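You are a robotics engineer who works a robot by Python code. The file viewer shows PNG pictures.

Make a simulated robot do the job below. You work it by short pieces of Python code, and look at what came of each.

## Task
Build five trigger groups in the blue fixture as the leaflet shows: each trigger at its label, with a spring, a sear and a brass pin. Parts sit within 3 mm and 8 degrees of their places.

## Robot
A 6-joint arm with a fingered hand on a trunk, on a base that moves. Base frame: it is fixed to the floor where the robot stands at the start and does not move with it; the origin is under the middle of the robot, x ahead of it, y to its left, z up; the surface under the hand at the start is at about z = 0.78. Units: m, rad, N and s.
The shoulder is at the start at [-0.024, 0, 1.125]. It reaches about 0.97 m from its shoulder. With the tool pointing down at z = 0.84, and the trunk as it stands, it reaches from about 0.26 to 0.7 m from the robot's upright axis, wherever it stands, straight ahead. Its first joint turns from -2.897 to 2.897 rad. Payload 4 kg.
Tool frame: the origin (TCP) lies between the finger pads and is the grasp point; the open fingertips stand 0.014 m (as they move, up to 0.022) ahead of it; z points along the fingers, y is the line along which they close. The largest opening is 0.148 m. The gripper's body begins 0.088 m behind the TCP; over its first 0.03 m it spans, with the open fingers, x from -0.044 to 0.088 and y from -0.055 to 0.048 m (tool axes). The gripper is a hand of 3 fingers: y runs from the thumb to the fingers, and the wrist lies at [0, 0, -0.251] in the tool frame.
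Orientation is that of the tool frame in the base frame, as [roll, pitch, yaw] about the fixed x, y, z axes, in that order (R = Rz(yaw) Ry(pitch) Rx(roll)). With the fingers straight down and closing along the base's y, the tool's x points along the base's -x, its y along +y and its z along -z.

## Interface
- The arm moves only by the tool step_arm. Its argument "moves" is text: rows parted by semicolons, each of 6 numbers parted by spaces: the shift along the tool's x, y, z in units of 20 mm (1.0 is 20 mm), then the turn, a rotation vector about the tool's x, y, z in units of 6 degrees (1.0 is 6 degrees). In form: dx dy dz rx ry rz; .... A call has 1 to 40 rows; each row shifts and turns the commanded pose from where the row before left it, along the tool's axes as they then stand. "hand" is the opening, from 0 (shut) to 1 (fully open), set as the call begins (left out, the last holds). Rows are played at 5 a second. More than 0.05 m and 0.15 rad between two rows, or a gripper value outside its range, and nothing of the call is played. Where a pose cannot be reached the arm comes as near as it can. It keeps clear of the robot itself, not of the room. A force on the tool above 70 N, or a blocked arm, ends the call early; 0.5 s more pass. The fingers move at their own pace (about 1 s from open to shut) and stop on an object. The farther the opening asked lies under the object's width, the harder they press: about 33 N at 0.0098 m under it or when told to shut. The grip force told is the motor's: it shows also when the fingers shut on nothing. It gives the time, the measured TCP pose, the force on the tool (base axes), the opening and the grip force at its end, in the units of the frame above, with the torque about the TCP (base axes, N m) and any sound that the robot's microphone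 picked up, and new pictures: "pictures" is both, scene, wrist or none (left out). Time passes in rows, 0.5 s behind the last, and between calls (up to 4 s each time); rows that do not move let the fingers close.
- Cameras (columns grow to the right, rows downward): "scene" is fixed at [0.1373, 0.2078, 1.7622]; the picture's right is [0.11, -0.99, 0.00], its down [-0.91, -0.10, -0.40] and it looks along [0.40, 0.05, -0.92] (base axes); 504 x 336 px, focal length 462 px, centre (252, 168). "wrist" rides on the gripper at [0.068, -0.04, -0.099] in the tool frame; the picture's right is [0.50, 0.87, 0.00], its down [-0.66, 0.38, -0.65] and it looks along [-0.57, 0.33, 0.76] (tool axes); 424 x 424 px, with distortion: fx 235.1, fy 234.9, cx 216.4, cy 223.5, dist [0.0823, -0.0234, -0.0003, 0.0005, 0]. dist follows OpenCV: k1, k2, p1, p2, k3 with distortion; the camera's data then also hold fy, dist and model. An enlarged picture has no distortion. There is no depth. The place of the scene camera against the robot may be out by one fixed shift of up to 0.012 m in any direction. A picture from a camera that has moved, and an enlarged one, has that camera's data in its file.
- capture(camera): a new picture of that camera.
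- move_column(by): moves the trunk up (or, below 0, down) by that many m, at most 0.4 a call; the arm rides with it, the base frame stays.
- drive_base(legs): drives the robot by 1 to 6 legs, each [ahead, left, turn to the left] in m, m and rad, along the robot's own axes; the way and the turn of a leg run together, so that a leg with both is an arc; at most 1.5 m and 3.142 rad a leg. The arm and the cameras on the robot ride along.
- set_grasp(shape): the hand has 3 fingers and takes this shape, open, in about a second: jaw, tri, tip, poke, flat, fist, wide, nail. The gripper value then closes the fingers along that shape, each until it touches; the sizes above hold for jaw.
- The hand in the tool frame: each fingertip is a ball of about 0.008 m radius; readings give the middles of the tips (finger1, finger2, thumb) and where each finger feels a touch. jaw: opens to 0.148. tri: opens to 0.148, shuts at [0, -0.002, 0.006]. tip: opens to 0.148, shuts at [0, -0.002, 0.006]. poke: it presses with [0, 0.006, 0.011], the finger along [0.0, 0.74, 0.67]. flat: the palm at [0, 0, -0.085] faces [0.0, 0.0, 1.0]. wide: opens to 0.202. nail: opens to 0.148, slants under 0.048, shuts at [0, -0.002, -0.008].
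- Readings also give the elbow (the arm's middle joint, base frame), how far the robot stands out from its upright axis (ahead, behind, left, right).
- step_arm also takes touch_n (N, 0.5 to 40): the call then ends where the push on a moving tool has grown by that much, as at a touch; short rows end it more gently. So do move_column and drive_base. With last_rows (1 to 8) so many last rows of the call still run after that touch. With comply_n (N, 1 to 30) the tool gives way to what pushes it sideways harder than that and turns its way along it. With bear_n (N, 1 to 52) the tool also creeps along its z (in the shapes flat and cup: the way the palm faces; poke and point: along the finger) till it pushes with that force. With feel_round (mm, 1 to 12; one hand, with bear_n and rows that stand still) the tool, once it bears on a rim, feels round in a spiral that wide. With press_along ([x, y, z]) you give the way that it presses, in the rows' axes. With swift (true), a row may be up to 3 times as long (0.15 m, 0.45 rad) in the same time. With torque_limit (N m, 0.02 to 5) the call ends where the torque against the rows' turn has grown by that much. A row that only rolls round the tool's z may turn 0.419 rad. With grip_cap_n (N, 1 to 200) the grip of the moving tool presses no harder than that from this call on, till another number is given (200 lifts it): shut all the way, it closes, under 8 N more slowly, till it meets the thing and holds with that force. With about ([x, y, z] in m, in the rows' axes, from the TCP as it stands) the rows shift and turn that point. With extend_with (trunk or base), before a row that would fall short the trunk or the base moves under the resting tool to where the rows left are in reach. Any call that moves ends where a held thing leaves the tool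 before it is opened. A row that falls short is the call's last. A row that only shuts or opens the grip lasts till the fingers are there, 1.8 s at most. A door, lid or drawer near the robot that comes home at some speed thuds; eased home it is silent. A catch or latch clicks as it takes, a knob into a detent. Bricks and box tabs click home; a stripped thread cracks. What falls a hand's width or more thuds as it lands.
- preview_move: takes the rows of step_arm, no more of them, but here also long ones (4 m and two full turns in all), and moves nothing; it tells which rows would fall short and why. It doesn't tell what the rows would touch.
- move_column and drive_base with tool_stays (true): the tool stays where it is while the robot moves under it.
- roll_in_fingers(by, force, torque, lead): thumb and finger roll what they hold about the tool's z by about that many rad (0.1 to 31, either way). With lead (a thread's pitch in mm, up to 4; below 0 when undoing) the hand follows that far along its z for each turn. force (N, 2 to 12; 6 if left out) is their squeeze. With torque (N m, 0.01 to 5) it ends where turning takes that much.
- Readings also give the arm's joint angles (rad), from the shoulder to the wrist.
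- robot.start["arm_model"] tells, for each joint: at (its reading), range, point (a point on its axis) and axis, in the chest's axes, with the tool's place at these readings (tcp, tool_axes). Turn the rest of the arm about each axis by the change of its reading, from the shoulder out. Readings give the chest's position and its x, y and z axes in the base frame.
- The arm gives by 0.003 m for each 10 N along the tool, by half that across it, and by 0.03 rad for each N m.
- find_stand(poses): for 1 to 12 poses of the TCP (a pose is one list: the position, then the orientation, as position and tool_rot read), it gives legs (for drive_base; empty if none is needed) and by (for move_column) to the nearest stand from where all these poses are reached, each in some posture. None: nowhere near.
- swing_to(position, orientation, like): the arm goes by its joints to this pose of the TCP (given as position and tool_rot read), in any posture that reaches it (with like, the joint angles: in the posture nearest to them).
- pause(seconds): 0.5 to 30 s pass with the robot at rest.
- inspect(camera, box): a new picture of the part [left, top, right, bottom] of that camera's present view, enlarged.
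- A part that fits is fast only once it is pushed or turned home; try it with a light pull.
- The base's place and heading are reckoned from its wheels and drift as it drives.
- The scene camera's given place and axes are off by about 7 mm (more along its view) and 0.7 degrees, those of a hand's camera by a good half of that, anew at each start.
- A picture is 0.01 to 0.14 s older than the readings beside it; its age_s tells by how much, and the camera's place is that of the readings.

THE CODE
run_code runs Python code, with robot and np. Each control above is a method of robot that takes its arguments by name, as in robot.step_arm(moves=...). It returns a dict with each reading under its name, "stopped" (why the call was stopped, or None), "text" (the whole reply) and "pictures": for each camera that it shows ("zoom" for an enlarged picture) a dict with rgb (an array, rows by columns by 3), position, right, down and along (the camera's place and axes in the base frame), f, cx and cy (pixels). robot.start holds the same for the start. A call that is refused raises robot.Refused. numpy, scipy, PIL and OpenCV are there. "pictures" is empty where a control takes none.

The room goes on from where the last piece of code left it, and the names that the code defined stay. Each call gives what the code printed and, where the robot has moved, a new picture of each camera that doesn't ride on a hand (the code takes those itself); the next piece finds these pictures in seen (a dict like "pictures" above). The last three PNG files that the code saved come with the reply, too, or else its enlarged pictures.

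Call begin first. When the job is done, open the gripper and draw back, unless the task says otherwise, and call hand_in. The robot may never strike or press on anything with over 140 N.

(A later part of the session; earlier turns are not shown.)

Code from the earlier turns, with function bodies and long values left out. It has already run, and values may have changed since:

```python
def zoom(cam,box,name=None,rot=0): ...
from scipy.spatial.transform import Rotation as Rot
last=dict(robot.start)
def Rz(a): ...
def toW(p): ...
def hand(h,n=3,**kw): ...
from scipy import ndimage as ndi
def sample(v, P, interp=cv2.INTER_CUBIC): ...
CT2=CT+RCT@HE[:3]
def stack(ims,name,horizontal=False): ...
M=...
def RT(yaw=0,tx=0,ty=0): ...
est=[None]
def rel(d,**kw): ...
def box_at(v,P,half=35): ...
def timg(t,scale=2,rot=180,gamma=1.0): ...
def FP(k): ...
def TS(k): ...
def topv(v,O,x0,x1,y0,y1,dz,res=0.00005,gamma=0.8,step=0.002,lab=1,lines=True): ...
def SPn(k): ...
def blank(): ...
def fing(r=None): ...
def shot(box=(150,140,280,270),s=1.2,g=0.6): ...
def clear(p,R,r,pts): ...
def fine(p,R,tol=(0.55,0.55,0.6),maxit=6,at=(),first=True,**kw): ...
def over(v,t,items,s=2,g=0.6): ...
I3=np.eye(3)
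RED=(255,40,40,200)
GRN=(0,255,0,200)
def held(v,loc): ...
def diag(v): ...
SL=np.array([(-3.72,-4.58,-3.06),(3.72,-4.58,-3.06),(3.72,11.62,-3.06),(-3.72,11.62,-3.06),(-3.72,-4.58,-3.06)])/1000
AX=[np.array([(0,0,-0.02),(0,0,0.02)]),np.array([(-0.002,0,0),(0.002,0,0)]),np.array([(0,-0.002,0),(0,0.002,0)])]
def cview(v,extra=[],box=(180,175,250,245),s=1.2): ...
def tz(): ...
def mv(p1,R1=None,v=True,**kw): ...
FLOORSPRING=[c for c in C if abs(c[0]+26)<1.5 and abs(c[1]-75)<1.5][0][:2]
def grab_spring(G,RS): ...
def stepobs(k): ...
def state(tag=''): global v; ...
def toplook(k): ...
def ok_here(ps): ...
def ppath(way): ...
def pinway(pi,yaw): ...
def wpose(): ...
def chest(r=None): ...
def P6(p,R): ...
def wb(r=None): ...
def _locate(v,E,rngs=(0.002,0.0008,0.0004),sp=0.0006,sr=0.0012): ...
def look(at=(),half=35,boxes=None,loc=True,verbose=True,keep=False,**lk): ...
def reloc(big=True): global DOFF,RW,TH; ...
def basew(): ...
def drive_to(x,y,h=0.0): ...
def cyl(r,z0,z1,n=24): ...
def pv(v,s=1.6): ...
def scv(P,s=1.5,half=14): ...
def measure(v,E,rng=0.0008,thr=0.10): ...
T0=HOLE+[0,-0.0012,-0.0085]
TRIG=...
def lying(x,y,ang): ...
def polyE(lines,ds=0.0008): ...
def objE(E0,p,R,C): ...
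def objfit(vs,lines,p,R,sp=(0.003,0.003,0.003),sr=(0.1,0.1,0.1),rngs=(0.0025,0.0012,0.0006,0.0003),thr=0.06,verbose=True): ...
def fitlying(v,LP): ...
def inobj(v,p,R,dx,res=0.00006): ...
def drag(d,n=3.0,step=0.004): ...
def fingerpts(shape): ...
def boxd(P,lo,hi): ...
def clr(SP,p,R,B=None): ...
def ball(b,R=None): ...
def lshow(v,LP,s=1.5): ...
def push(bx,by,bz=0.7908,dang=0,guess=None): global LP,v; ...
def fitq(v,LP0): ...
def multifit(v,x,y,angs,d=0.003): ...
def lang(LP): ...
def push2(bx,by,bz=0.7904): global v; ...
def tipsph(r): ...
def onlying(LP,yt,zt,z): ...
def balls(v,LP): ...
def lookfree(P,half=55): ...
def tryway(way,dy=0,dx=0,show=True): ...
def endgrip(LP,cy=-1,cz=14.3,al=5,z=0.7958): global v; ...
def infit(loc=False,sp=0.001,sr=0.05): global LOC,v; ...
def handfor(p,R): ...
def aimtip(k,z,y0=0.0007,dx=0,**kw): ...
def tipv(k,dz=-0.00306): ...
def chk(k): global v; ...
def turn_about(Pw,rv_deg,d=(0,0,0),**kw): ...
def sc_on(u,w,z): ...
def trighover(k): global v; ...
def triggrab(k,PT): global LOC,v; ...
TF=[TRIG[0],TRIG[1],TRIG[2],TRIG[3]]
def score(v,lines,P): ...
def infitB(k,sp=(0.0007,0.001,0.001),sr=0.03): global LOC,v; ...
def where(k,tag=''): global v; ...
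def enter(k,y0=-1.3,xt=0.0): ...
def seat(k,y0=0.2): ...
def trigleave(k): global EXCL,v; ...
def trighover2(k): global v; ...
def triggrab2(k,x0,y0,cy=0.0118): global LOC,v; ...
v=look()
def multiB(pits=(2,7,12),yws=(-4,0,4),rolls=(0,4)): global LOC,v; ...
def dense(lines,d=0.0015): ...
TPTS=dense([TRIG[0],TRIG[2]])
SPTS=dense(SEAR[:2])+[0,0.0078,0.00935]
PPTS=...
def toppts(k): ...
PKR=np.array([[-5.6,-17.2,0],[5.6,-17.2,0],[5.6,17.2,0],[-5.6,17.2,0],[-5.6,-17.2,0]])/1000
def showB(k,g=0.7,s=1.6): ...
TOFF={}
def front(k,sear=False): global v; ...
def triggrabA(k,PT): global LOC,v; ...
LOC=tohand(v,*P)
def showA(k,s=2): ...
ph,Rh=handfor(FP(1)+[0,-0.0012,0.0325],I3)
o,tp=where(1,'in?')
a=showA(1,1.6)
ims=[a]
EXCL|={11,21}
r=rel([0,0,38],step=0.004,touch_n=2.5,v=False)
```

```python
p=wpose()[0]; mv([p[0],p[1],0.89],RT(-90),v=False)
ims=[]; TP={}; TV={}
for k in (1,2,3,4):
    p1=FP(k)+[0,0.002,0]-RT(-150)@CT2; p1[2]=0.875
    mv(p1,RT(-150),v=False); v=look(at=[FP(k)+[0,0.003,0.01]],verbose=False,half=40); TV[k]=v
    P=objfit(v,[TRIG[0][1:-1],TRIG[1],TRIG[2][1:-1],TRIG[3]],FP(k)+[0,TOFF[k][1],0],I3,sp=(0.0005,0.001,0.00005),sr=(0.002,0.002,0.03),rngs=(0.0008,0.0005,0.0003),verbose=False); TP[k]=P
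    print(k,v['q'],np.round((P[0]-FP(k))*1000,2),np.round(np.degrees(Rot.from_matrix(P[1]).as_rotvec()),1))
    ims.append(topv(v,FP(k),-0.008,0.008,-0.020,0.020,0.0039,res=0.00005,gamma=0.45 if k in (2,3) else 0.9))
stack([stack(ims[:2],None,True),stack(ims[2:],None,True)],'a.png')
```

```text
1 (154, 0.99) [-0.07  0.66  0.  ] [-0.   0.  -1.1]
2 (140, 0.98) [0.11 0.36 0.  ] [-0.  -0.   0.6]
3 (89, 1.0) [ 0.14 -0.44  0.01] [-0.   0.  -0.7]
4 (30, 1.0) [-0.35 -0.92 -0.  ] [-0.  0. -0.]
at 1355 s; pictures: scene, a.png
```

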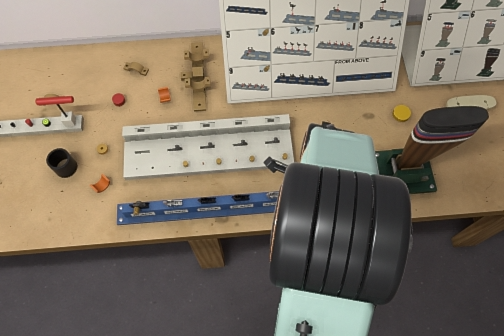

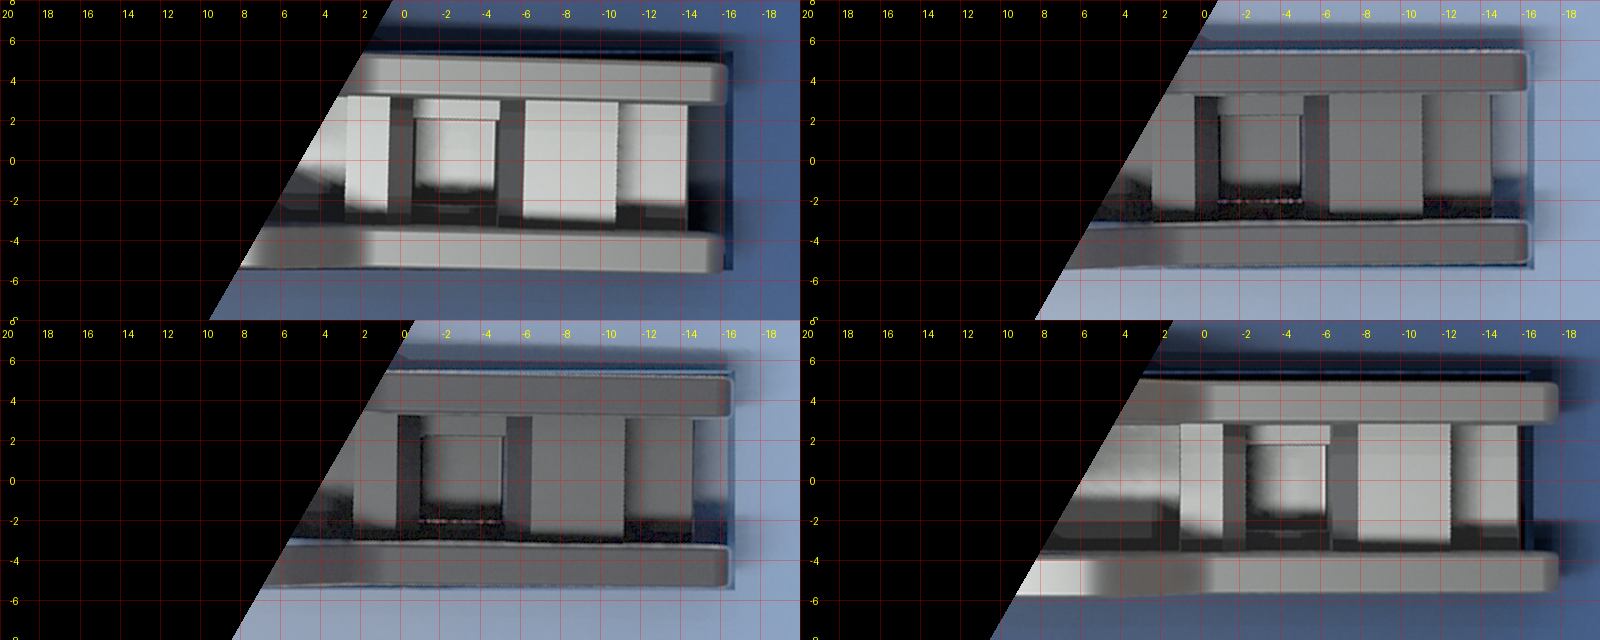

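```python
TO_={1:np.array([0.0,0.8,0])/1000,2:np.array([0.15,0.45,0])/1000,3:np.array([0.1,0.35,0])/1000,4:np.array([-0.35,-0.95,0])/1000}
RS=RT(-150)
print([np.round(a*1000,1).tolist() for a in AX])
def sprhover(k):
    global v
    G=SPn(k); p=wpose()[0]; mv([p[0],p[1],max(p[2],0.875)],RS,v=False); hand(0.10,n=3)
    mv(G+[0,0,0.075],RS,v=False); mv(G+[0,0,0.022],RS,v=False)
    v=look(at=[G+[0,0,0.003]],half=20)
    cyl_=[np.array([[0.002*np.cos(a),0.002*np.sin(a),z] for a in np.linspace(0,2*np.pi,25)]) for z in (0,0.006)]
    return over(v,v['tiles'][-1],[(cyl_,G,I3,GRN)],s=1.4,g=0.8)
a=sprhover(2); stack([a,timg(zoom('wrist',[0,0,424,424]),1.4,gamma=0.7)],'a.png',True)
```

```text
[[[0.0, 0.0, -20.0], [0.0, 0.0, 20.0]], [[-2.0, 0.0, 0.0], [2.0, 0.0, 0.0]], [[0.0, -2.0, 0.0], [0.0, 2.0, 0.0]]]
look: TCP [616.91 256.76 817.12] corr [-0.3  0.8  0.5 -0.2 -0.4  0.3] edges (232, 0.93)
at 1360 s; pictures: scene, a.png
```

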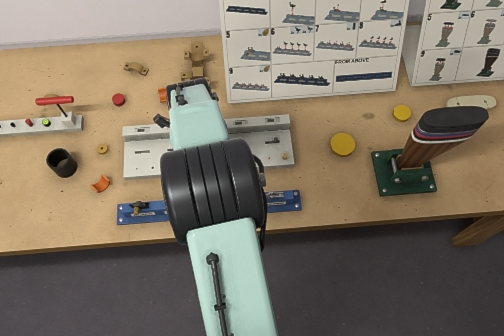

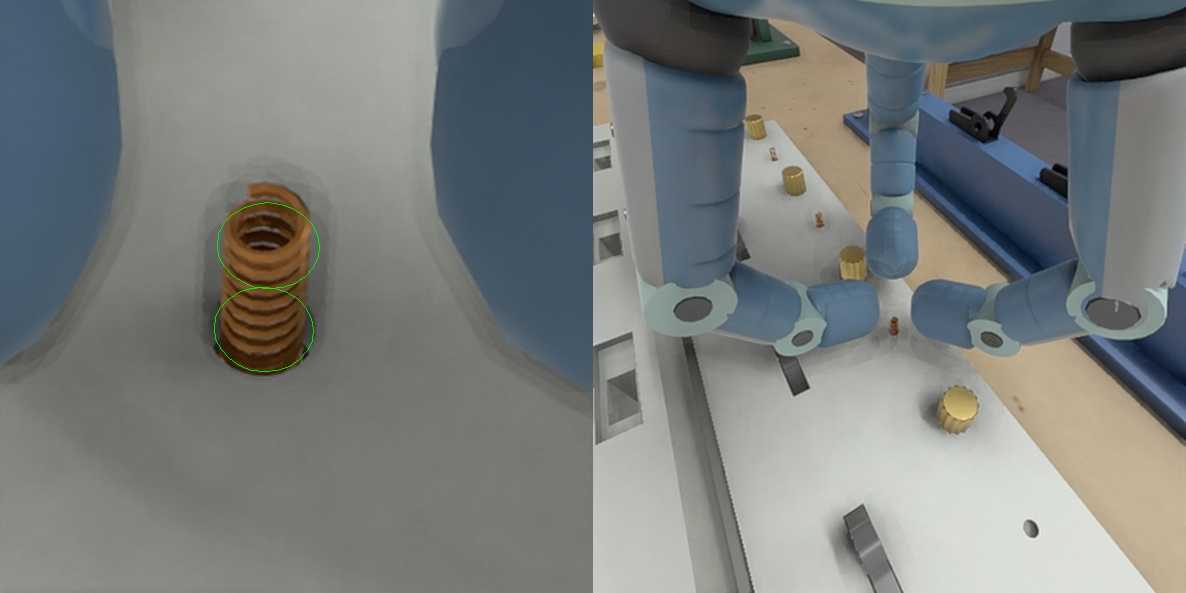

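```python
a=grab_spring(SPn(2),RS); fing(); stack([a.resize((700,700))],'a.png')
```

```text
err [-0.45 -1.65  1.31] [-3.8 -4.9  0.5] 171 F [-0.2  0.1  0. ]
  err [-0.26  0.33  0.29] [-3.8 -4.7  0.5] 166 F [0.  0.2 0. ]
t 1363.9 pW [618.  256.  797.6] F [-0.9 -0.8  1.2] gf 0.1 stopped in row 7: the force on the tool changed by as much a
before [ 0.47 -0.95 -0.12]
  w 0.0016 gf 4.6 r [7.8 7.9 8.3] z [-8.1 -7.8 -9. ] touch [[0.0028, 0.0029, -0.0036], [-0.0025, 0.0009, -0.0032], [-0.0021, -0.0028, -0.0045]] F [-0.1  0.2  2.3] T [-0.03  0.05 -0.01] 
shut [ 0.58 -0.97 -0.81] [[3.1, 2.6, -3.6], [-2.8, 1.4, -3.0], [-2.1, -3.2, -4.7]]
[[0.3, 2.3, -6.2], [-1.9, -0.4, -4.2], [-1.5, -4.0, -5.6]]
  w 0.0011 gf 5.2 r [7.8 7.9 8.3] z [-8.1 -7.8 -9. ] touch [[0.0003, 0.0023, -0.0062], [-0.0019, -0.0004, -0.0042], [-0.0015, -0.004, -0.0056]] F [-0.   0.1  0.4] T [0.02 0.04 0.  ]
at 1369 s; pictures: scene, a.png
```

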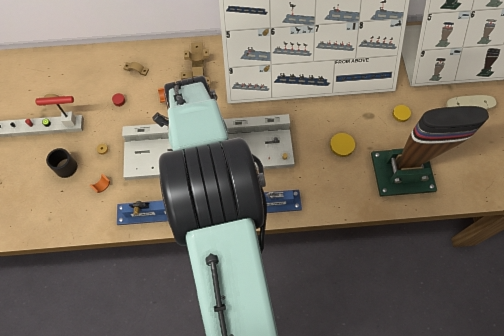

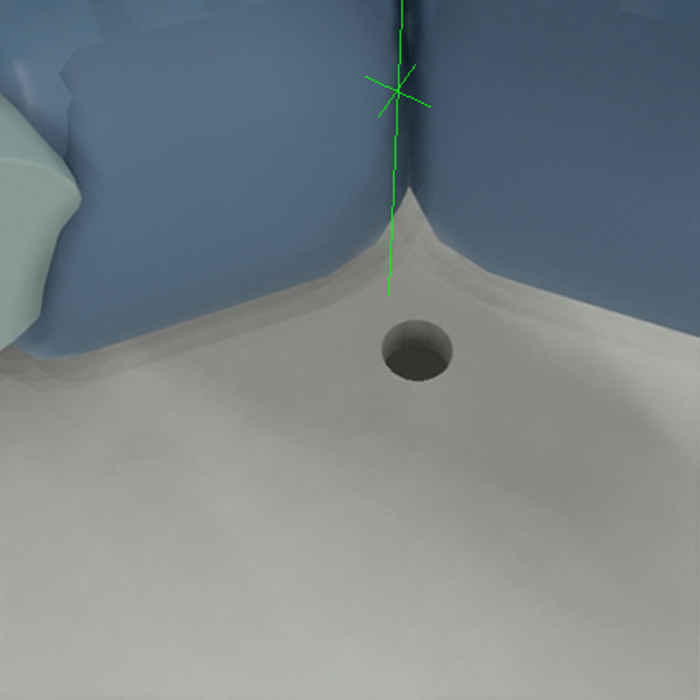

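```python
RP=RT(-120)
def sprplace(k):
    global v,T0
    T0=FP(k)+TO_[k]+[0,-0.00355,0]
    p=wpose()[0]; mv([p[0],p[1],0.866],RS,step=0.01,v=False); mv(T0+[0,0,0.042],RP,step=0.02,v=False); print(tz())
    v=fine(T0+[0,0,0.034],RP,tol=(0.7,0.8,1.5),maxit=3)
    r=mv(T0+[0,0,0.0135],RP,step=0.004,touch_n=2.5,v=False)
    if r['stopped']: fing(); raise RuntimeError('touch on the way')
    v=fine(T0+[0,0,0.0125],RP,tol=(0.4,0.6,1.0),maxit=7,first=False)
    r=rel([0,0,-5],step=0.0007,touch_n=2.0,v=False); print(r['stopped'])
    return state('down')
sprplace(1); stack([cview(v,box=(165,160,265,260),s=1.5)],'a.png')
```

```text
[[-0.1, 1.5, -6.3], [-2.2, -0.1, -3.5], [-2.4, -3.2, -5.6]]
  err [0.19 2.22 0.2 ] [ 2.5  4.3 -2.2] 203 F [-0.   0.2  0.3]
  err [-0.13 -0.34  0.23] [ 3.   5.  -1.9] 207 F [-0.1 -0.   0.1]
  err [-0.27 -0.21  1.1 ] [ 2.5  4.8 -2.3] 173 F [-0.4 -0.   0.1]
  err [-0.31 -0.2   1.11] [ 2.1  4.7 -2.5] 177 F [ 0.  0. -0.]
  err [-0.27 -1.62  0.11] [ 2.4  4.9 -2.3] 170 F [-0.3  0.3 -0.2]
  err [-0.15  1.28 -0.51] [ 2.8  4.4 -2.1] 172 F [-0.1  0.1 -0.1]
  err [-0.16  1.29 -0.52] [ 2.8  4.4 -2.1] 174 F [-0.6  0.   0. ]
  err [ 0.32 -2.04  0.72] [ 2.1  5.5 -2.5] 157 F [ 0.2 -0.  -0.1]
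  err [0.51 0.68 0.65] [ 2.9  4.9 -2. ] 159 F [-0.6  0.1  0.2]
t 1384.4 pW [514.8 318.8 834.9] F [-0.1  0.1  0.7] gf 5.1 stopped in row 7: the force on the tool changed by as much a
stopped in row 7: the force on the tool changed by as much as was asked; the commanded pose now lies on the row's line, as far along as the tool got
down off [-0.27  0.56  9.72] F [ 0.3 -0.4  0.5] gf 5.1 [[2.9, 2.0, -5.5], [-2.3, 0.4, -4.1], [-2.8, -3.2, -3.7]]
at 1385 s; pictures: scene, a.png
```

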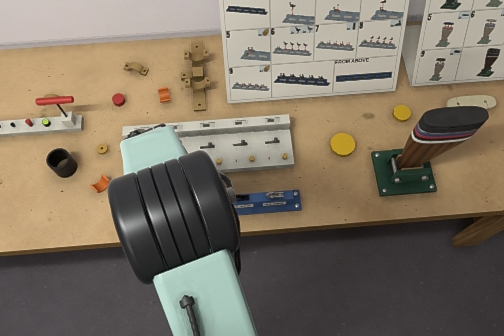

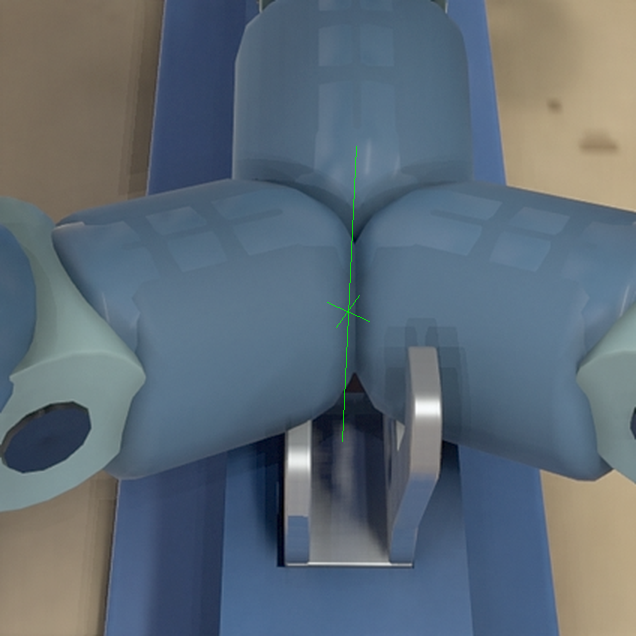

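```python
diag(v)
t=zoom('wrist',[180,150,250,220]); v['tiles'].append(t)
Pk=(FP(1)+TO_[1],Rz(np.radians(-1.1)))
stack([over(v,t,[([PKR],FP(1),I3,GRN),(TF,*Pk,RED)],s=2,g=0.7),timg(t,2,gamma=0.7)],'a.png',True)
```

```text
0 x 86 [-2.06 -0.05  0.5 ]
1 x 84 [-0.12  0.02  0.15]
10 x 19 [-0.08  0.23  0.77]
10 y 6 [-3.49 -3.37 -3.29]
11 x 12 [-0.23  0.69  4.12]
21 x 6 [-1.8   2.52  4.57]
21 y 5 [-1.73  2.33  3.59]
22 y 6 [1.06 1.28 1.93]
34 y 8 [-0.12  0.04  0.97]
at 1385 s; pictures: a.png
```

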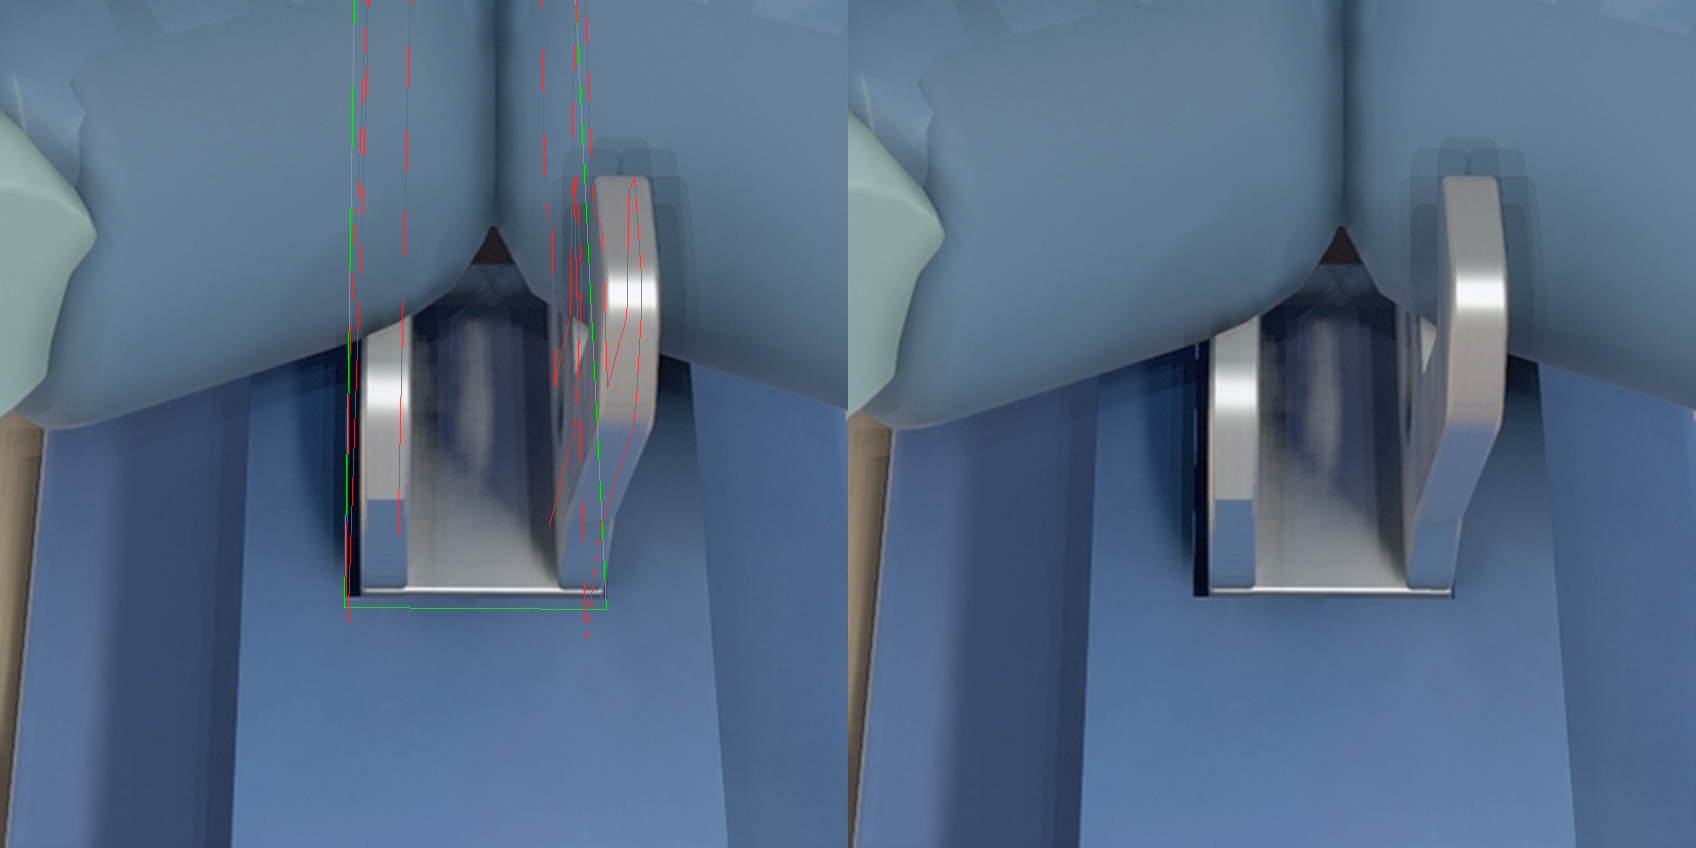

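```python
if '_look0' not in globals(): _look0=look
YK=[None]
def yfix(v,k):
    O=FP(k); ys=np.arange(0.0135,0.0225,0.00005); xs=np.arange(-0.004,0.0041,0.0005)
    P=np.stack([O[0]+xs[None,:]+0*ys[:,None],O[1]+ys[:,None]+0*xs[None,:],np.full((len(ys),len(xs)),O[2])],-1)
    im,m=sample(v,P); pr=np.median(im,1); ref=np.median(pr[-25:],0)
    d=np.linalg.norm(pr-ref,axis=1); dd=ndi.gaussian_filter1d(np.linalg.norm(np.gradient(pr,axis=0),axis=1),1.5)
    i=len(ys)-1
    while i>0 and d[i]<0.25*np.linalg.norm(ref): i-=1
    lo,hi=max(i-2,0),min(i+6,len(ys)); j=lo+np.argmax(dd[lo:hi]); return M['pL']-ys[j]
def look(at=(),half=35,**kw):
    k=YK[0]
    v=_look0(at=at,half=half,**kw)
    if k is not None and kw.get('loc',True):
        v['tiles'].append(zoom('wrist',box_at(v,FP(k)+[0,0.017,0],30)))
        e=yfix(v,k); v['yfix']=e
        if abs(e)<0.003:
            v['Cw']=v['Cw']+[0,e,0]; v['pt']=v['pt']+[0,e,0]; est[0]=(v['pt'].copy(),est[0][1])
        else: print('yfix?',e)
    return v
YK[0]=1
for i in range(3): state(); print(round(v['yfix']*1000,2))
t=zoom('wrist',[180,150,250,220]); stack([over(v,t,[([PKR],FP(1),I3,GRN),(TF,*Pk,RED)],s=1.6,g=0.7)],'a.png',True)
```

```text
off [-0.27  1.1   9.74] F [-0.  -0.7  0.8] gf 5.0 [[3.2, 1.8, -4.6], [-2.5, 0.0, -3.6], [-1.8, -3.2, -3.7]]
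0.5
 off [-0.27  1.14  9.74] F [ 0.6 -0.6  0.6] gf 5.1 [[2.5, 1.5, -4.9], [-2.1, 0.0, -4.3], [-2.6, -2.8, -4.3]]
0.45
 off [-0.21  1.01  9.78] F [ 0.6 -0.7  1.1] gf 5.0 [[3.1, 1.1, -4.7], [-2.2, -1.3, -4.1], [-2.0, -3.3, -4.0]]
0.25
at 1386 s; pictures: scene, a.png
```

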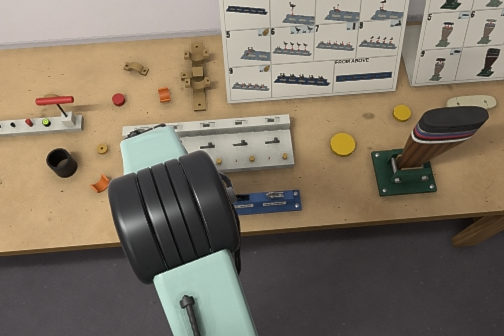

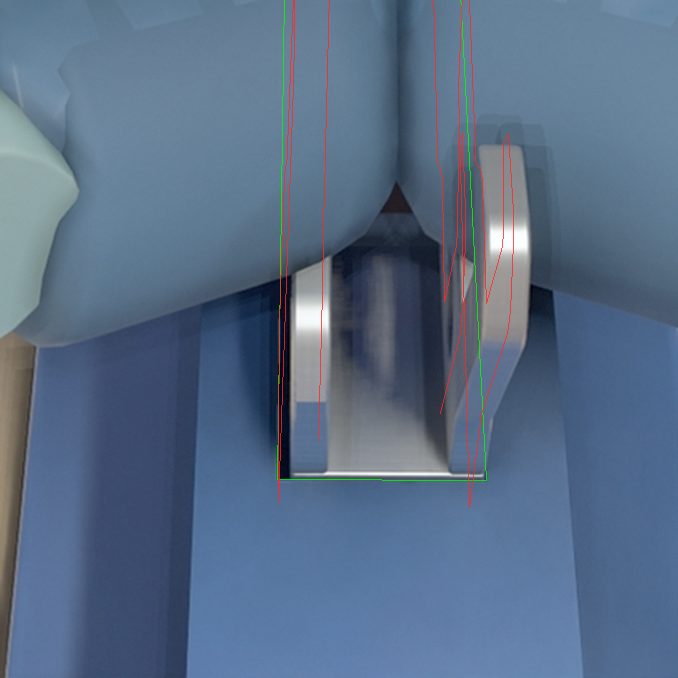

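```python
rel([0,-1.0,-0.3],step=0.0007,v=False); e=state()
if e[2]>9.2:
    r=rel([0,0,-1.2],step=0.0006,touch_n=2.0,v=False); e=state()
blank()
```

```text
off [-0.08  0.42  9.01] F [ 0.2 -0.9  2.6] gf 4.9 [[4.4, 0.8, -3.9], [-2.6, -1.0, -4.4], [-1.5, -2.6, -4.4]]
at 1388 s; pictures: scene, z.png
```

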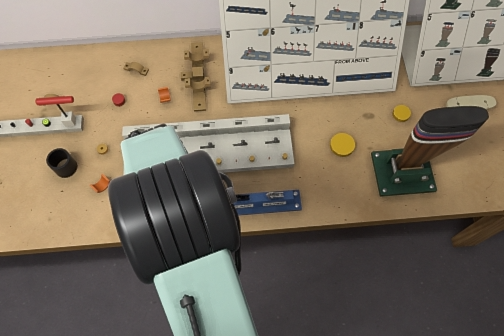

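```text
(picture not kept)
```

```python
def sprrelease(k):
    global v
    hand(0.025,n=5); fing(); a=shot((185,165,245,225),s=1.2,g=0.5)
    hand(0.08,n=4); fing(); b=shot((185,165,245,225),s=1.2,g=0.5)
    r=rel([0,-0.5,26],step=0.003,touch_n=4,v=False); print(r['stopped'])
    v=look(at=[FP(k)+[0,-0.002,0.006]],half=22,verbose=False)
    cy=[np.array([[0.0017*np.cos(a),0.0017*np.sin(a),z] for a in np.linspace(0,2*np.pi,25)]) for z in (0.0096,)]
    c=over(v,v['tiles'][-2 if YK[0] is not None else -1],[(cy,T0,I3,GRN)],s=1.2,g=0.5)
    stack([a,b,c],'a.png',True)
sprrelease(1)
```

```text
w 0.0038 gf 0.1 r [9.  9.1 9.3] z [-9.5 -8.  -9.7] touch [[0.0071, 0.001, -0.0029], None, [0.0046, -0.0075, -0.0025]] F [ 0.1 -1.3  1.6] T [0.02 0.02 0.03] 
  w 0.0116 gf 0.1 r [13.5 14.1 13.7] z [-8.1 -8.2 -8. ] touch None F [ 0.  -0.7  0.4] T [0. 0. 0.] 
None
at 1393 s; pictures: scene, a.png
```

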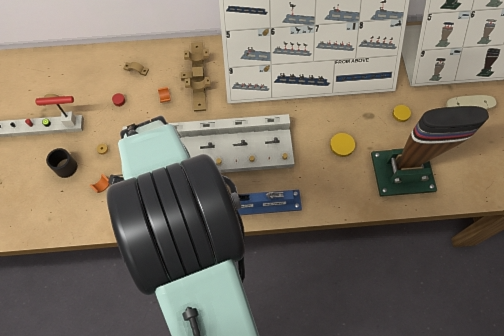

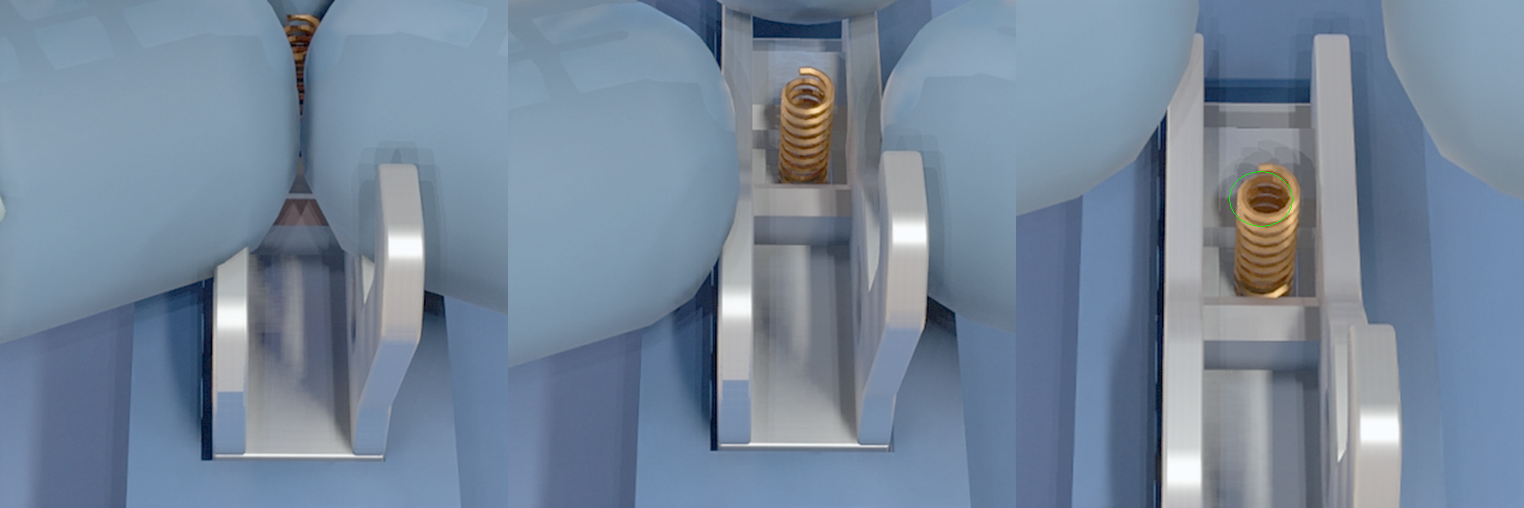

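```python
TO_[1][0]=-0.0003
def sprplace(k):
    global v,T0
    T0=FP(k)+TO_[k]+[0,-0.00355,0]
    p=wpose()[0]; mv([p[0],p[1],0.866],RS,step=0.01,v=False); mv(T0+[0,0,0.042],RP,step=0.02,v=False); print(tz()); YK[0]=k
    v=fine(T0+[0,0,0.034],RP,tol=(0.7,0.8,1.5),maxit=3)
    r=mv(T0+[0,0,0.0135],RP,step=0.004,touch_n=2.5,v=False)
    if r['stopped']: fing(); raise RuntimeError('touch on the way')
    v=fine(T0+[0,0,0.0122],RP,tol=(0.45,0.6,1.2),maxit=6,first=False)
    r=rel([0,0,-4.5],step=0.0007,touch_n=2.0,v=False); print(r['stopped'])
    return state('down')
def sprview(k):
    t=zoom('wrist',[180,150,250,220]); return over(v,t,[([PKR],FP(k),I3,GRN),(TF,FP(k)+TO_[k],I3,RED)],s=1.4,g=0.5)
YK[0]=None
a=sprhover(3); b_=grab_spring(SPn(3),RS); fing()
stack([a,b_.resize((593,593))],'a.png',True)
```

```text
look: TCP [618.63 184.07 820.02] corr [ 0.3  1.3 -0.3  0.7 -0.1  1.2] edges (223, 0.95)
  err [ 0.36  0.11 -0.71] [ 1.  -4.9  1.7] 158 F [0.3 0.1 0.3]
  err [ 0.26 -1.41  0.84] [ 1.  -4.9  1.7] 162 F [-0.3  0.3  0.3]
  err [-0.66 -0.34  0.83] [ 0.9 -4.8  1.8] 153 F [ 0.   0.  -0.2]
  err [-0.61 -0.36 -0.16] [ 1.  -4.8  1.8] 154 F [0.1 0.3 0.1]
  err [ 0.37 -0.46 -0.16] [ 1.  -4.8  1.7] 158 F [ 0.2  0.3 -0.1]
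before [-0.25  0.11 -0.56]
  w 0.0023 gf 4.6 r [8.5 7.7 8.4] z [-8.7 -9.2 -9.4] touch [[0.0027, 0.0007, -0.0047], [-0.0038, 0.0017, -0.0038], [-0.0012, -0.0027, -0.0038]] F [-0.  -0.1  2.7] T [-0.02  0.   -0.04] 
shut [-0.19 -0.02 -1.18] [[3.4, 0.7, -5.1], [-3.8, 0.9, -4.3], [-1.1, -3.1, -3.3]]
[[2.3, 0.1, -7.8], [-2.7, -0.1, -5.7], [-1.0, -2.5, -5.4]]
  w 0.0017 gf 5.2 r [8.5 7.7 8.4] z [-8.7 -9.2 -9.4] touch [[0.0023, 0.0001, -0.0078], [-0.0027, -0.0001, -0.0057], [-0.001, -0.0025, -0.0054]] F [-0.1  0.1  0.3] T [ 0.01 -0.01  0.  ]
at 1410 s; pictures: scene, a.png
```

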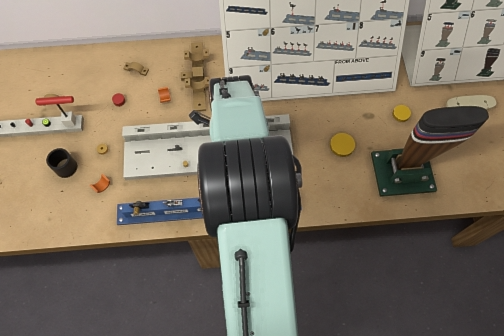

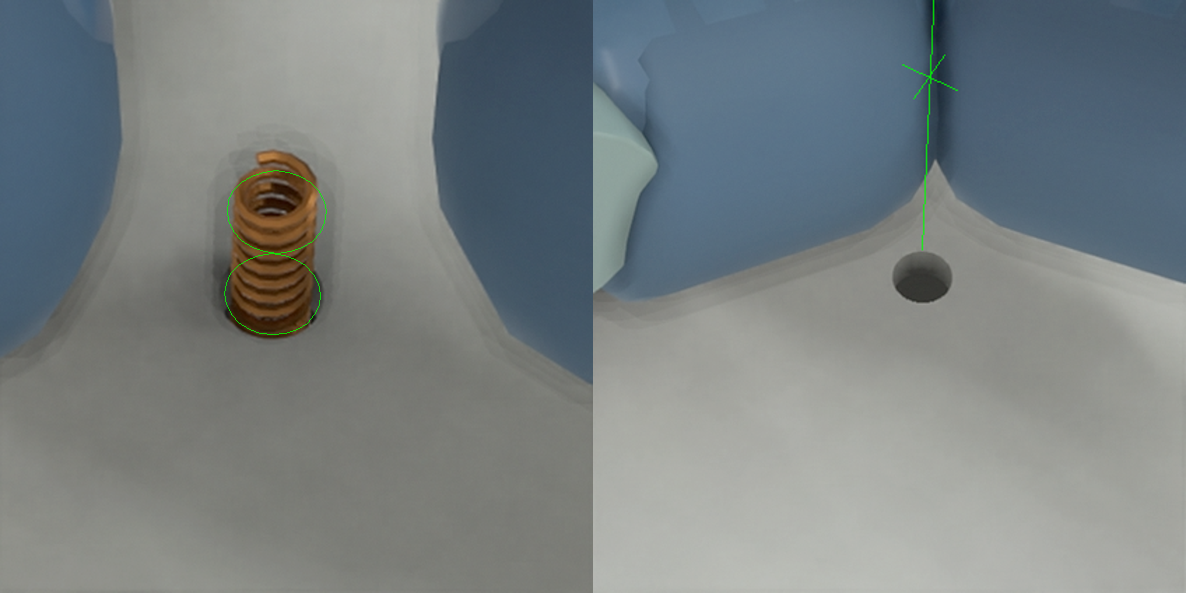

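```python
e=sprplace(2); print(round(v['yfix']*1000,2)); stack([sprview(2)],'a.png')
```

```text
[[2.3, -0.4, -7.2], [-2.9, -1.4, -6.4], [-1.1, -1.7, -4.7]]
  err [-0.85  0.11 -1.72] [-5.2 -2.1 -0.3] 175 F [-0.1 -0.2  0. ]
  err [ 0.66 -0.02 -0.27] [-5.2 -2.7 -0.3] 159 F [0.7 0.  0.1]
  err [ 0.29 -0.05  2.65] [-5.4 -3.3 -0.4] 142 F [ 0.   0.2 -0.1]
  err [ 0.3  -0.03  0.66] [-4.9 -3.1 -0.2] 136 F [-0.4  0.   0.1]
None
down off [-0.02 -1.1   8.34] F [ 0.3 -0.2  0.2] gf 4.9 [[3.1, 0.6, -6.0], [-2.6, -0.6, -4.6], [-3.2, -2.0, -5.2]]
-0.05
at 1421 s; pictures: scene, a.png
```

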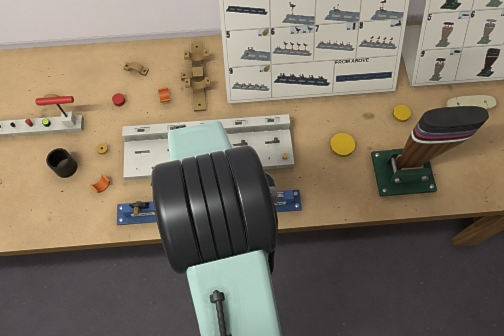

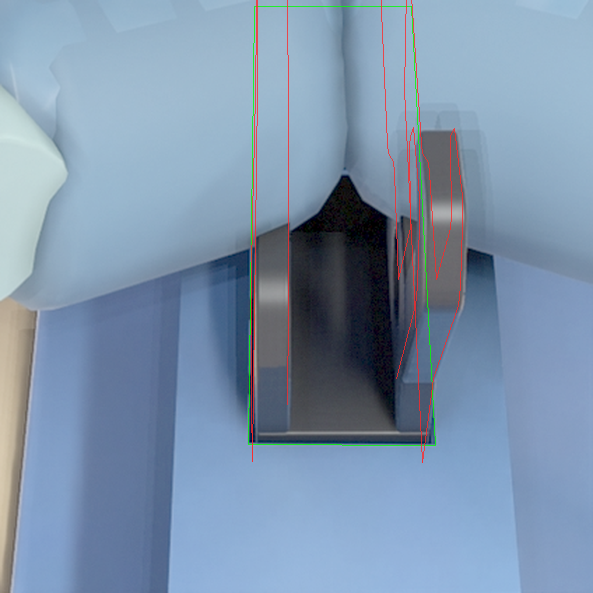

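```python
def sprtrim(e,n=5):
    for i in range(n):
        if abs(e[0])<0.4 and abs(e[1])<0.6 and e[2]<9.8: return True
        rel([-e[0]*0.8,-e[1]*0.8,(8.9-e[2])*0.6],step=0.0007,v=False); e=state('trim')
    return abs(e[0])<0.4 and abs(e[1])<0.6 and e[2]<9.8
if sprtrim(e): sprrelease(2)
else: blank()
```

```text
trim off [-0.79  0.19  8.5 ] F [ 0.9 -0.9  0.6] gf 3.7 [[5.2, 2.2, -6.4], [-2.8, 0.0, -5.8], [-2.3, -1.8, -5.0]]
trim off [0.12 0.01 8.62] F [-0.3 -0.3 -0. ] gf 3.8 [[1.5, 1.5, -7.9], [-2.8, -0.7, -5.1], [-1.3, -4.1, -3.3]]
  w 0.0035 gf 0.0 r [10.6 10.3  8.9] z [-8.6 -9.1 -9. ] touch [None, None, [0.0043, -0.0081, -0.0022]] F [-0.  -0.4  0.7] T [0.02 0.04 0.01] 
  w 0.0115 gf 0.0 r [12.3 13.2 13.5] z [-8.  -9.3 -7.6] touch [[0.0093, 0.001, -0.0008], None, [0.0057, -0.0078, -0.0011]] F [-0.2 -0.3  0.2] T [ 0.02 -0.02  0.  ] 
None
at 1429 s; pictures: scene, a.png
```

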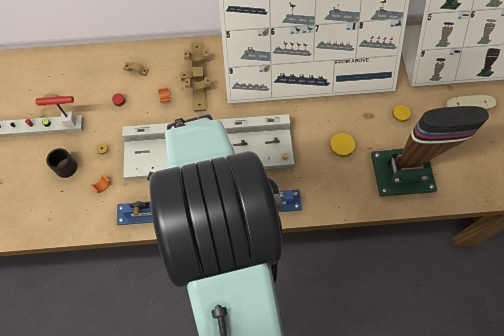

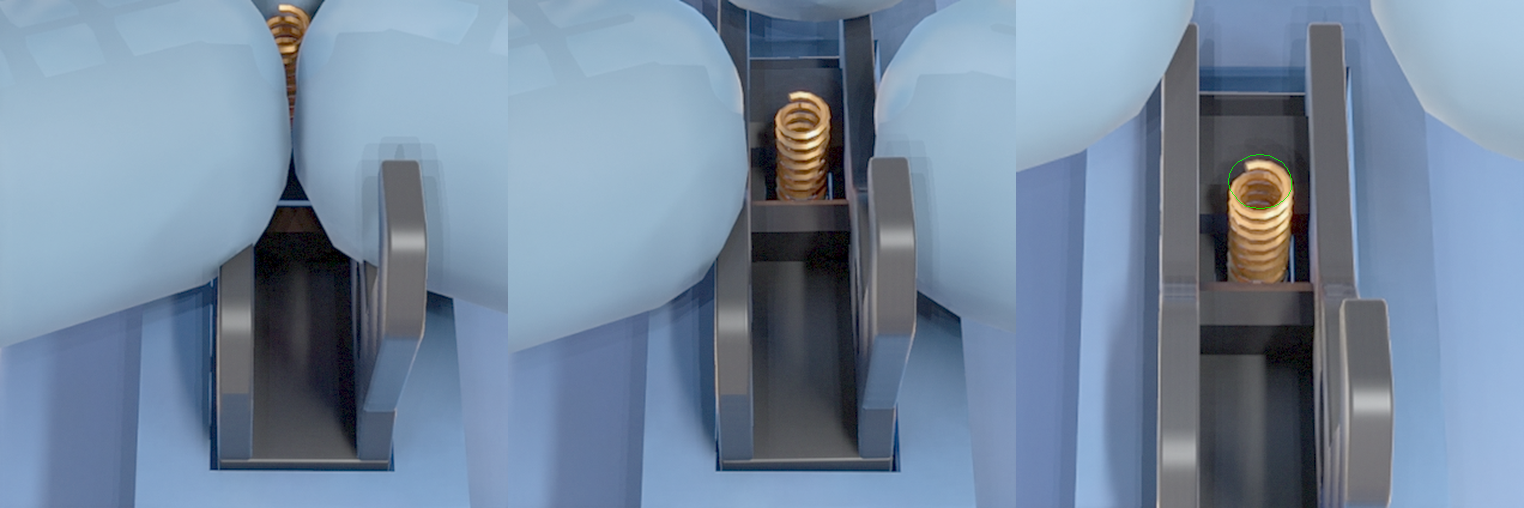

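```python
YK[0]=None
a=sprhover(4); b_=grab_spring(SPn(4),RS); fing()
stack([a,b_.resize((593,593))],'a.png',True)
```

```text
look: TCP [617.18 108.1  820.9 ] corr [ 0.9  0.9  0.1 -0.6  0.1  0. ] edges (131, 0.97)
  err [-0.33  0.11  0.6 ] [ 1.8 -0.2  3.6] 106 F [ 0.2  0.1 -0.3]
t 1436.8 pW [615.3 104.1 797.7] F [ 0.6 -0.5  1.6] gf 0.0 stopped in row 5: the force on the tool changed by as much a
before [-0.32 -0.53 -0.31]
  w 0.0017 gf 5.0 r [7.8 7.7 8.2] z [-9.  -9.4 -9.2] touch [[0.0007, 0.0015, -0.0063], [-0.0025, 0.0009, -0.0044], [-0.0012, -0.0032, -0.0051]] F [-0.3 -0.1  2.3] T [0.   0.01 0.03] 
shut [-0.14 -0.51 -1.05] [[0.3, 1.6, -6.0], [-3.2, 0.7, -3.4], [-0.4, -2.8, -5.5]]
[[2.6, 0.1, -6.9], [-2.9, -0.9, -4.7], [-0.6, -1.3, -4.1]]
  w 0.0005 gf 5.8 r [7.8 7.2 7.8] z [-9.  -7.9 -8.3] touch [[0.0026, 0.0001, -0.0069], [-0.0029, -0.0009, -0.0047], [-0.0006, -0.0013, -0.0041]] F [ 0.  -0.2 -0.1] T [ 0.   -0.03  0.02]
at 1442 s; pictures: scene, a.png
```

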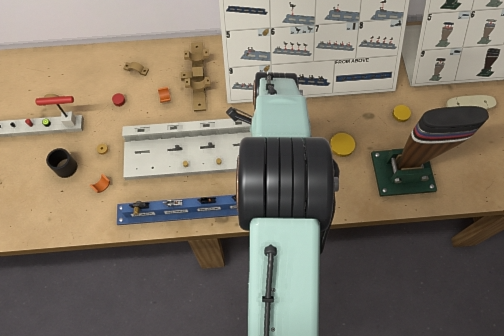

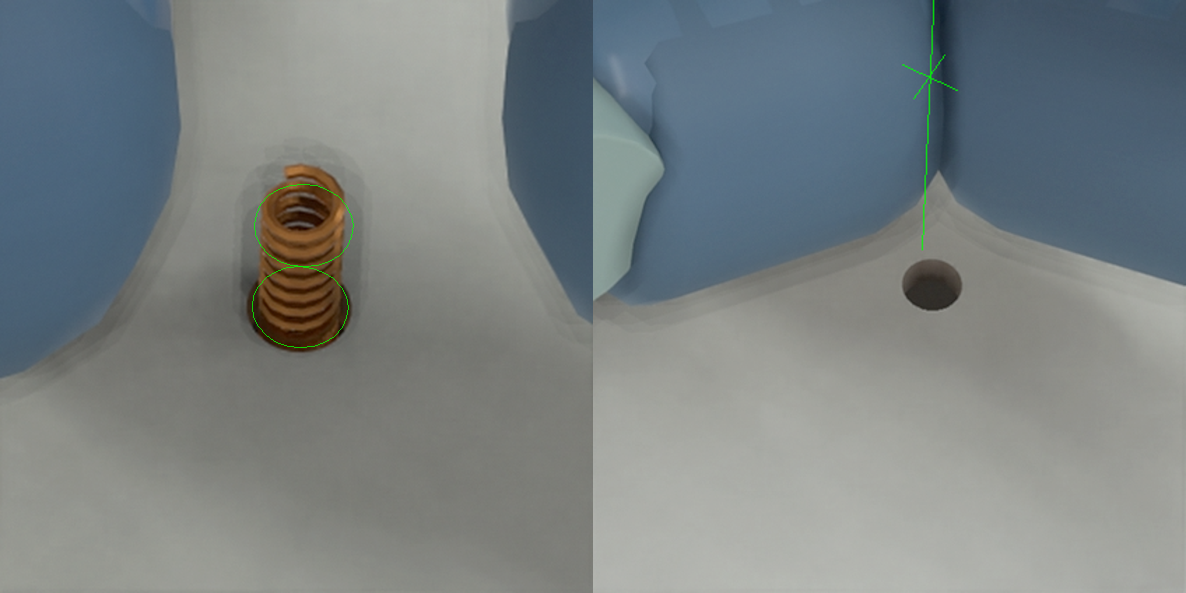

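```python
e=sprplace(3); ok=sprtrim(e); print(ok,round(v['yfix']*1000,2)); stack([sprview(3)],'a.png')
```

```text
[[2.5, 0.2, -7.1], [-3.1, 0.6, -4.3], [-0.6, -2.1, -4.2]]
  err [-0.31 -1.04 -1.21] [-2.4  2.5 -1.2] 143 F [-0.1 -0.4  0.1]
  err [-0.2   0.   -0.15] [-2.6  2.6 -1.4] 144 F [-0.2  0.   0. ]
  err [-0.9   2.24  2.43] [-3.2  2.7 -1.5] 123 F [ 0.1  0.2 -0.3]
  err [-0.08  0.1   0.44] [-2.8  2.8 -1.4] 111 F [-0.1 -0.1 -0.3]
None
down off [-0.01 -0.87  7.56] F [ 0.1 -0.7  0.2] gf 4.9 [[2.1, 0.9, -6.5], [-3.4, -0.7, -4.5], None]
trim off [ 0.   -0.87  7.57] F [ 0.4 -0.9 -0.1] gf 5.0 [[3.0, 1.0, -6.6], [-2.5, -0.8, -5.0], None]
trim off [0.1  0.11 8.78] F [ 0.2 -0.4  0.7] gf 5.2 [[3.4, 1.3, -7.2], [-2.8, -0.5, -5.0], [-2.0, -2.1, -3.8]]
True -0.0
at 1455 s; pictures: scene, a.png
```

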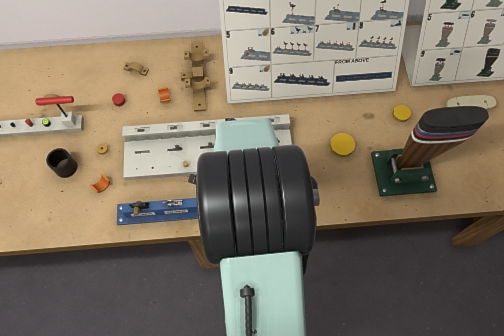

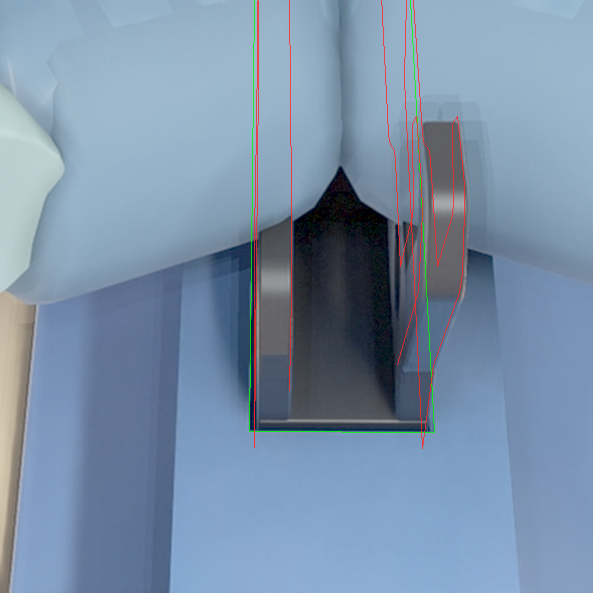

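```python
sprrelease(3); YK[0]=None
```

```text
w 0.0034 gf 0.0 r [10.  10.1  9.4] z [-8.6 -8.1 -8. ] touch [None, None, [0.0047, -0.0081, -0.0013]] F [-0.1 -0.4  0.1] T [-0.05  0.    0.02] 
  w 0.0131 gf 0.1 r [14.1 13.8 14.3] z [-8.1 -8.  -9.5] touch None F [-0.2 -0.1  0.4] T [ 0.   -0.04  0.01] 
None
at 1460 s; pictures: scene, a.png
```

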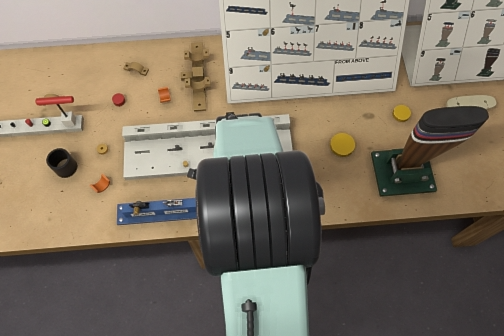

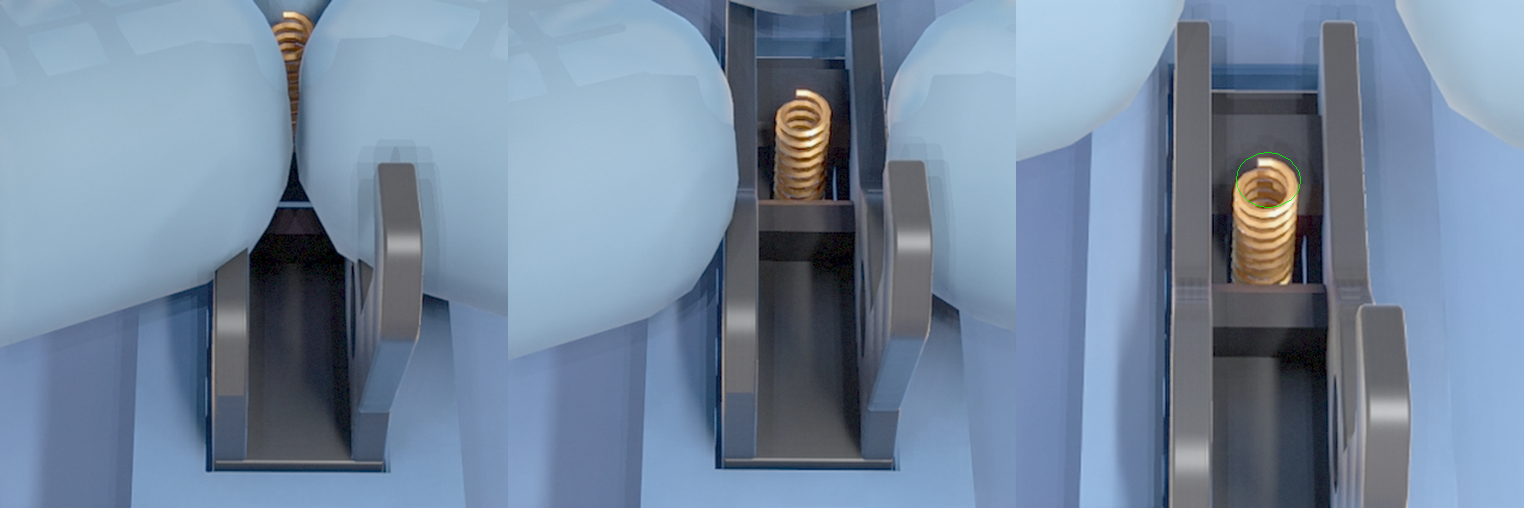

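```python
p=wpose()[0]; mv([0.50,p[1],0.95],RP,v=False)
print(last['text'])
print(FLOORSPRING)
for yaw in (-120,0,60):
    print(robot.find_stand(poses=[P6(np.array([-0.261,0.754,0.0]),RT(yaw)),P6(np.array([-0.261,0.754,0.10]),RT(yaw))])['text'][:400])
print(robot.start['text'][:1500])
```

```text
clock: 1461.1
position: [0.4539, 0.2631, 0.9481]
tool_rot: [3.141, 0.004, 1.243]
force: [-0.8, 0.3, 0.3]
torque: [0.0, 0.02, -0.01]
width: 0.0131
gripper_force: 0.1
shape: nail
fingertips: [[0.0122, 0.0071, -0.0081], [-0.0121, 0.0066, -0.008], [-0.0004, -0.0143, -0.0095]]
joint angles: [-0.016, 0.377, 0.0, 1.909, -0.007, 0.724, 0.545]
elbow: [0.2005, 0.2125, 1.4348]
joints allow a turn about the tool's z of: [2.443, -3.491]
trunk travel left (down, up): [-0.275, 0.042]
robot x, y, heading: [0.0153, 0.1695, 0.198]
stands out: [0.512, 0.278, 0.371, 0.26]
chest position: [-0.0379, 0.1595, 1.1297]
chest axes: [[0.9721, 0.1937, -0.1323], [-0.1954, 0.9807, 0.0], [0.1298, 0.0259, 0.9912]]
(np.float64(-26.142292285825942), np.float64(75.39777420343809))
legs: None
by: None
legs: None
by: None
legs: None
by: None
clock: 0.0
position: [0.4236, 0.1055, 1.0647]
tool_rot: [-3.141, 0.002, 3.14]
force: [-0.3, 0.4, 0.0]
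torque: [-0.02, 0.01, 0.01]
width: 0.1477
gripper_force: 0.0
shape: jaw
fingertips: [[0.0702, 0.0406, 0.0059], [-0.0711, 0.0411, 0.0068], [0.0002, -0.083, 0.0059]]
joint angles: [-0.248, 0.178, 0.0, 1.836, -0.038, 1.0, -1.304]
elbow: [0.119, 0.0246, 1.4705]
trunk travel left (down, up): [-0.275, 0.042]
robot x, y, heading: [0.0035, -0.0008, -0.002]
stands out: [0.507, 0.278, 0.371, 0.26]
chest position: [-0.0545, 0.0007, 1.1295]
chest axes: [[0.9912, 0.0, -0.1322], [0.0, 1.0, 0.0], [0.1322, 0.0, 0.9912]]
at 1461 s; pictures: scene
```

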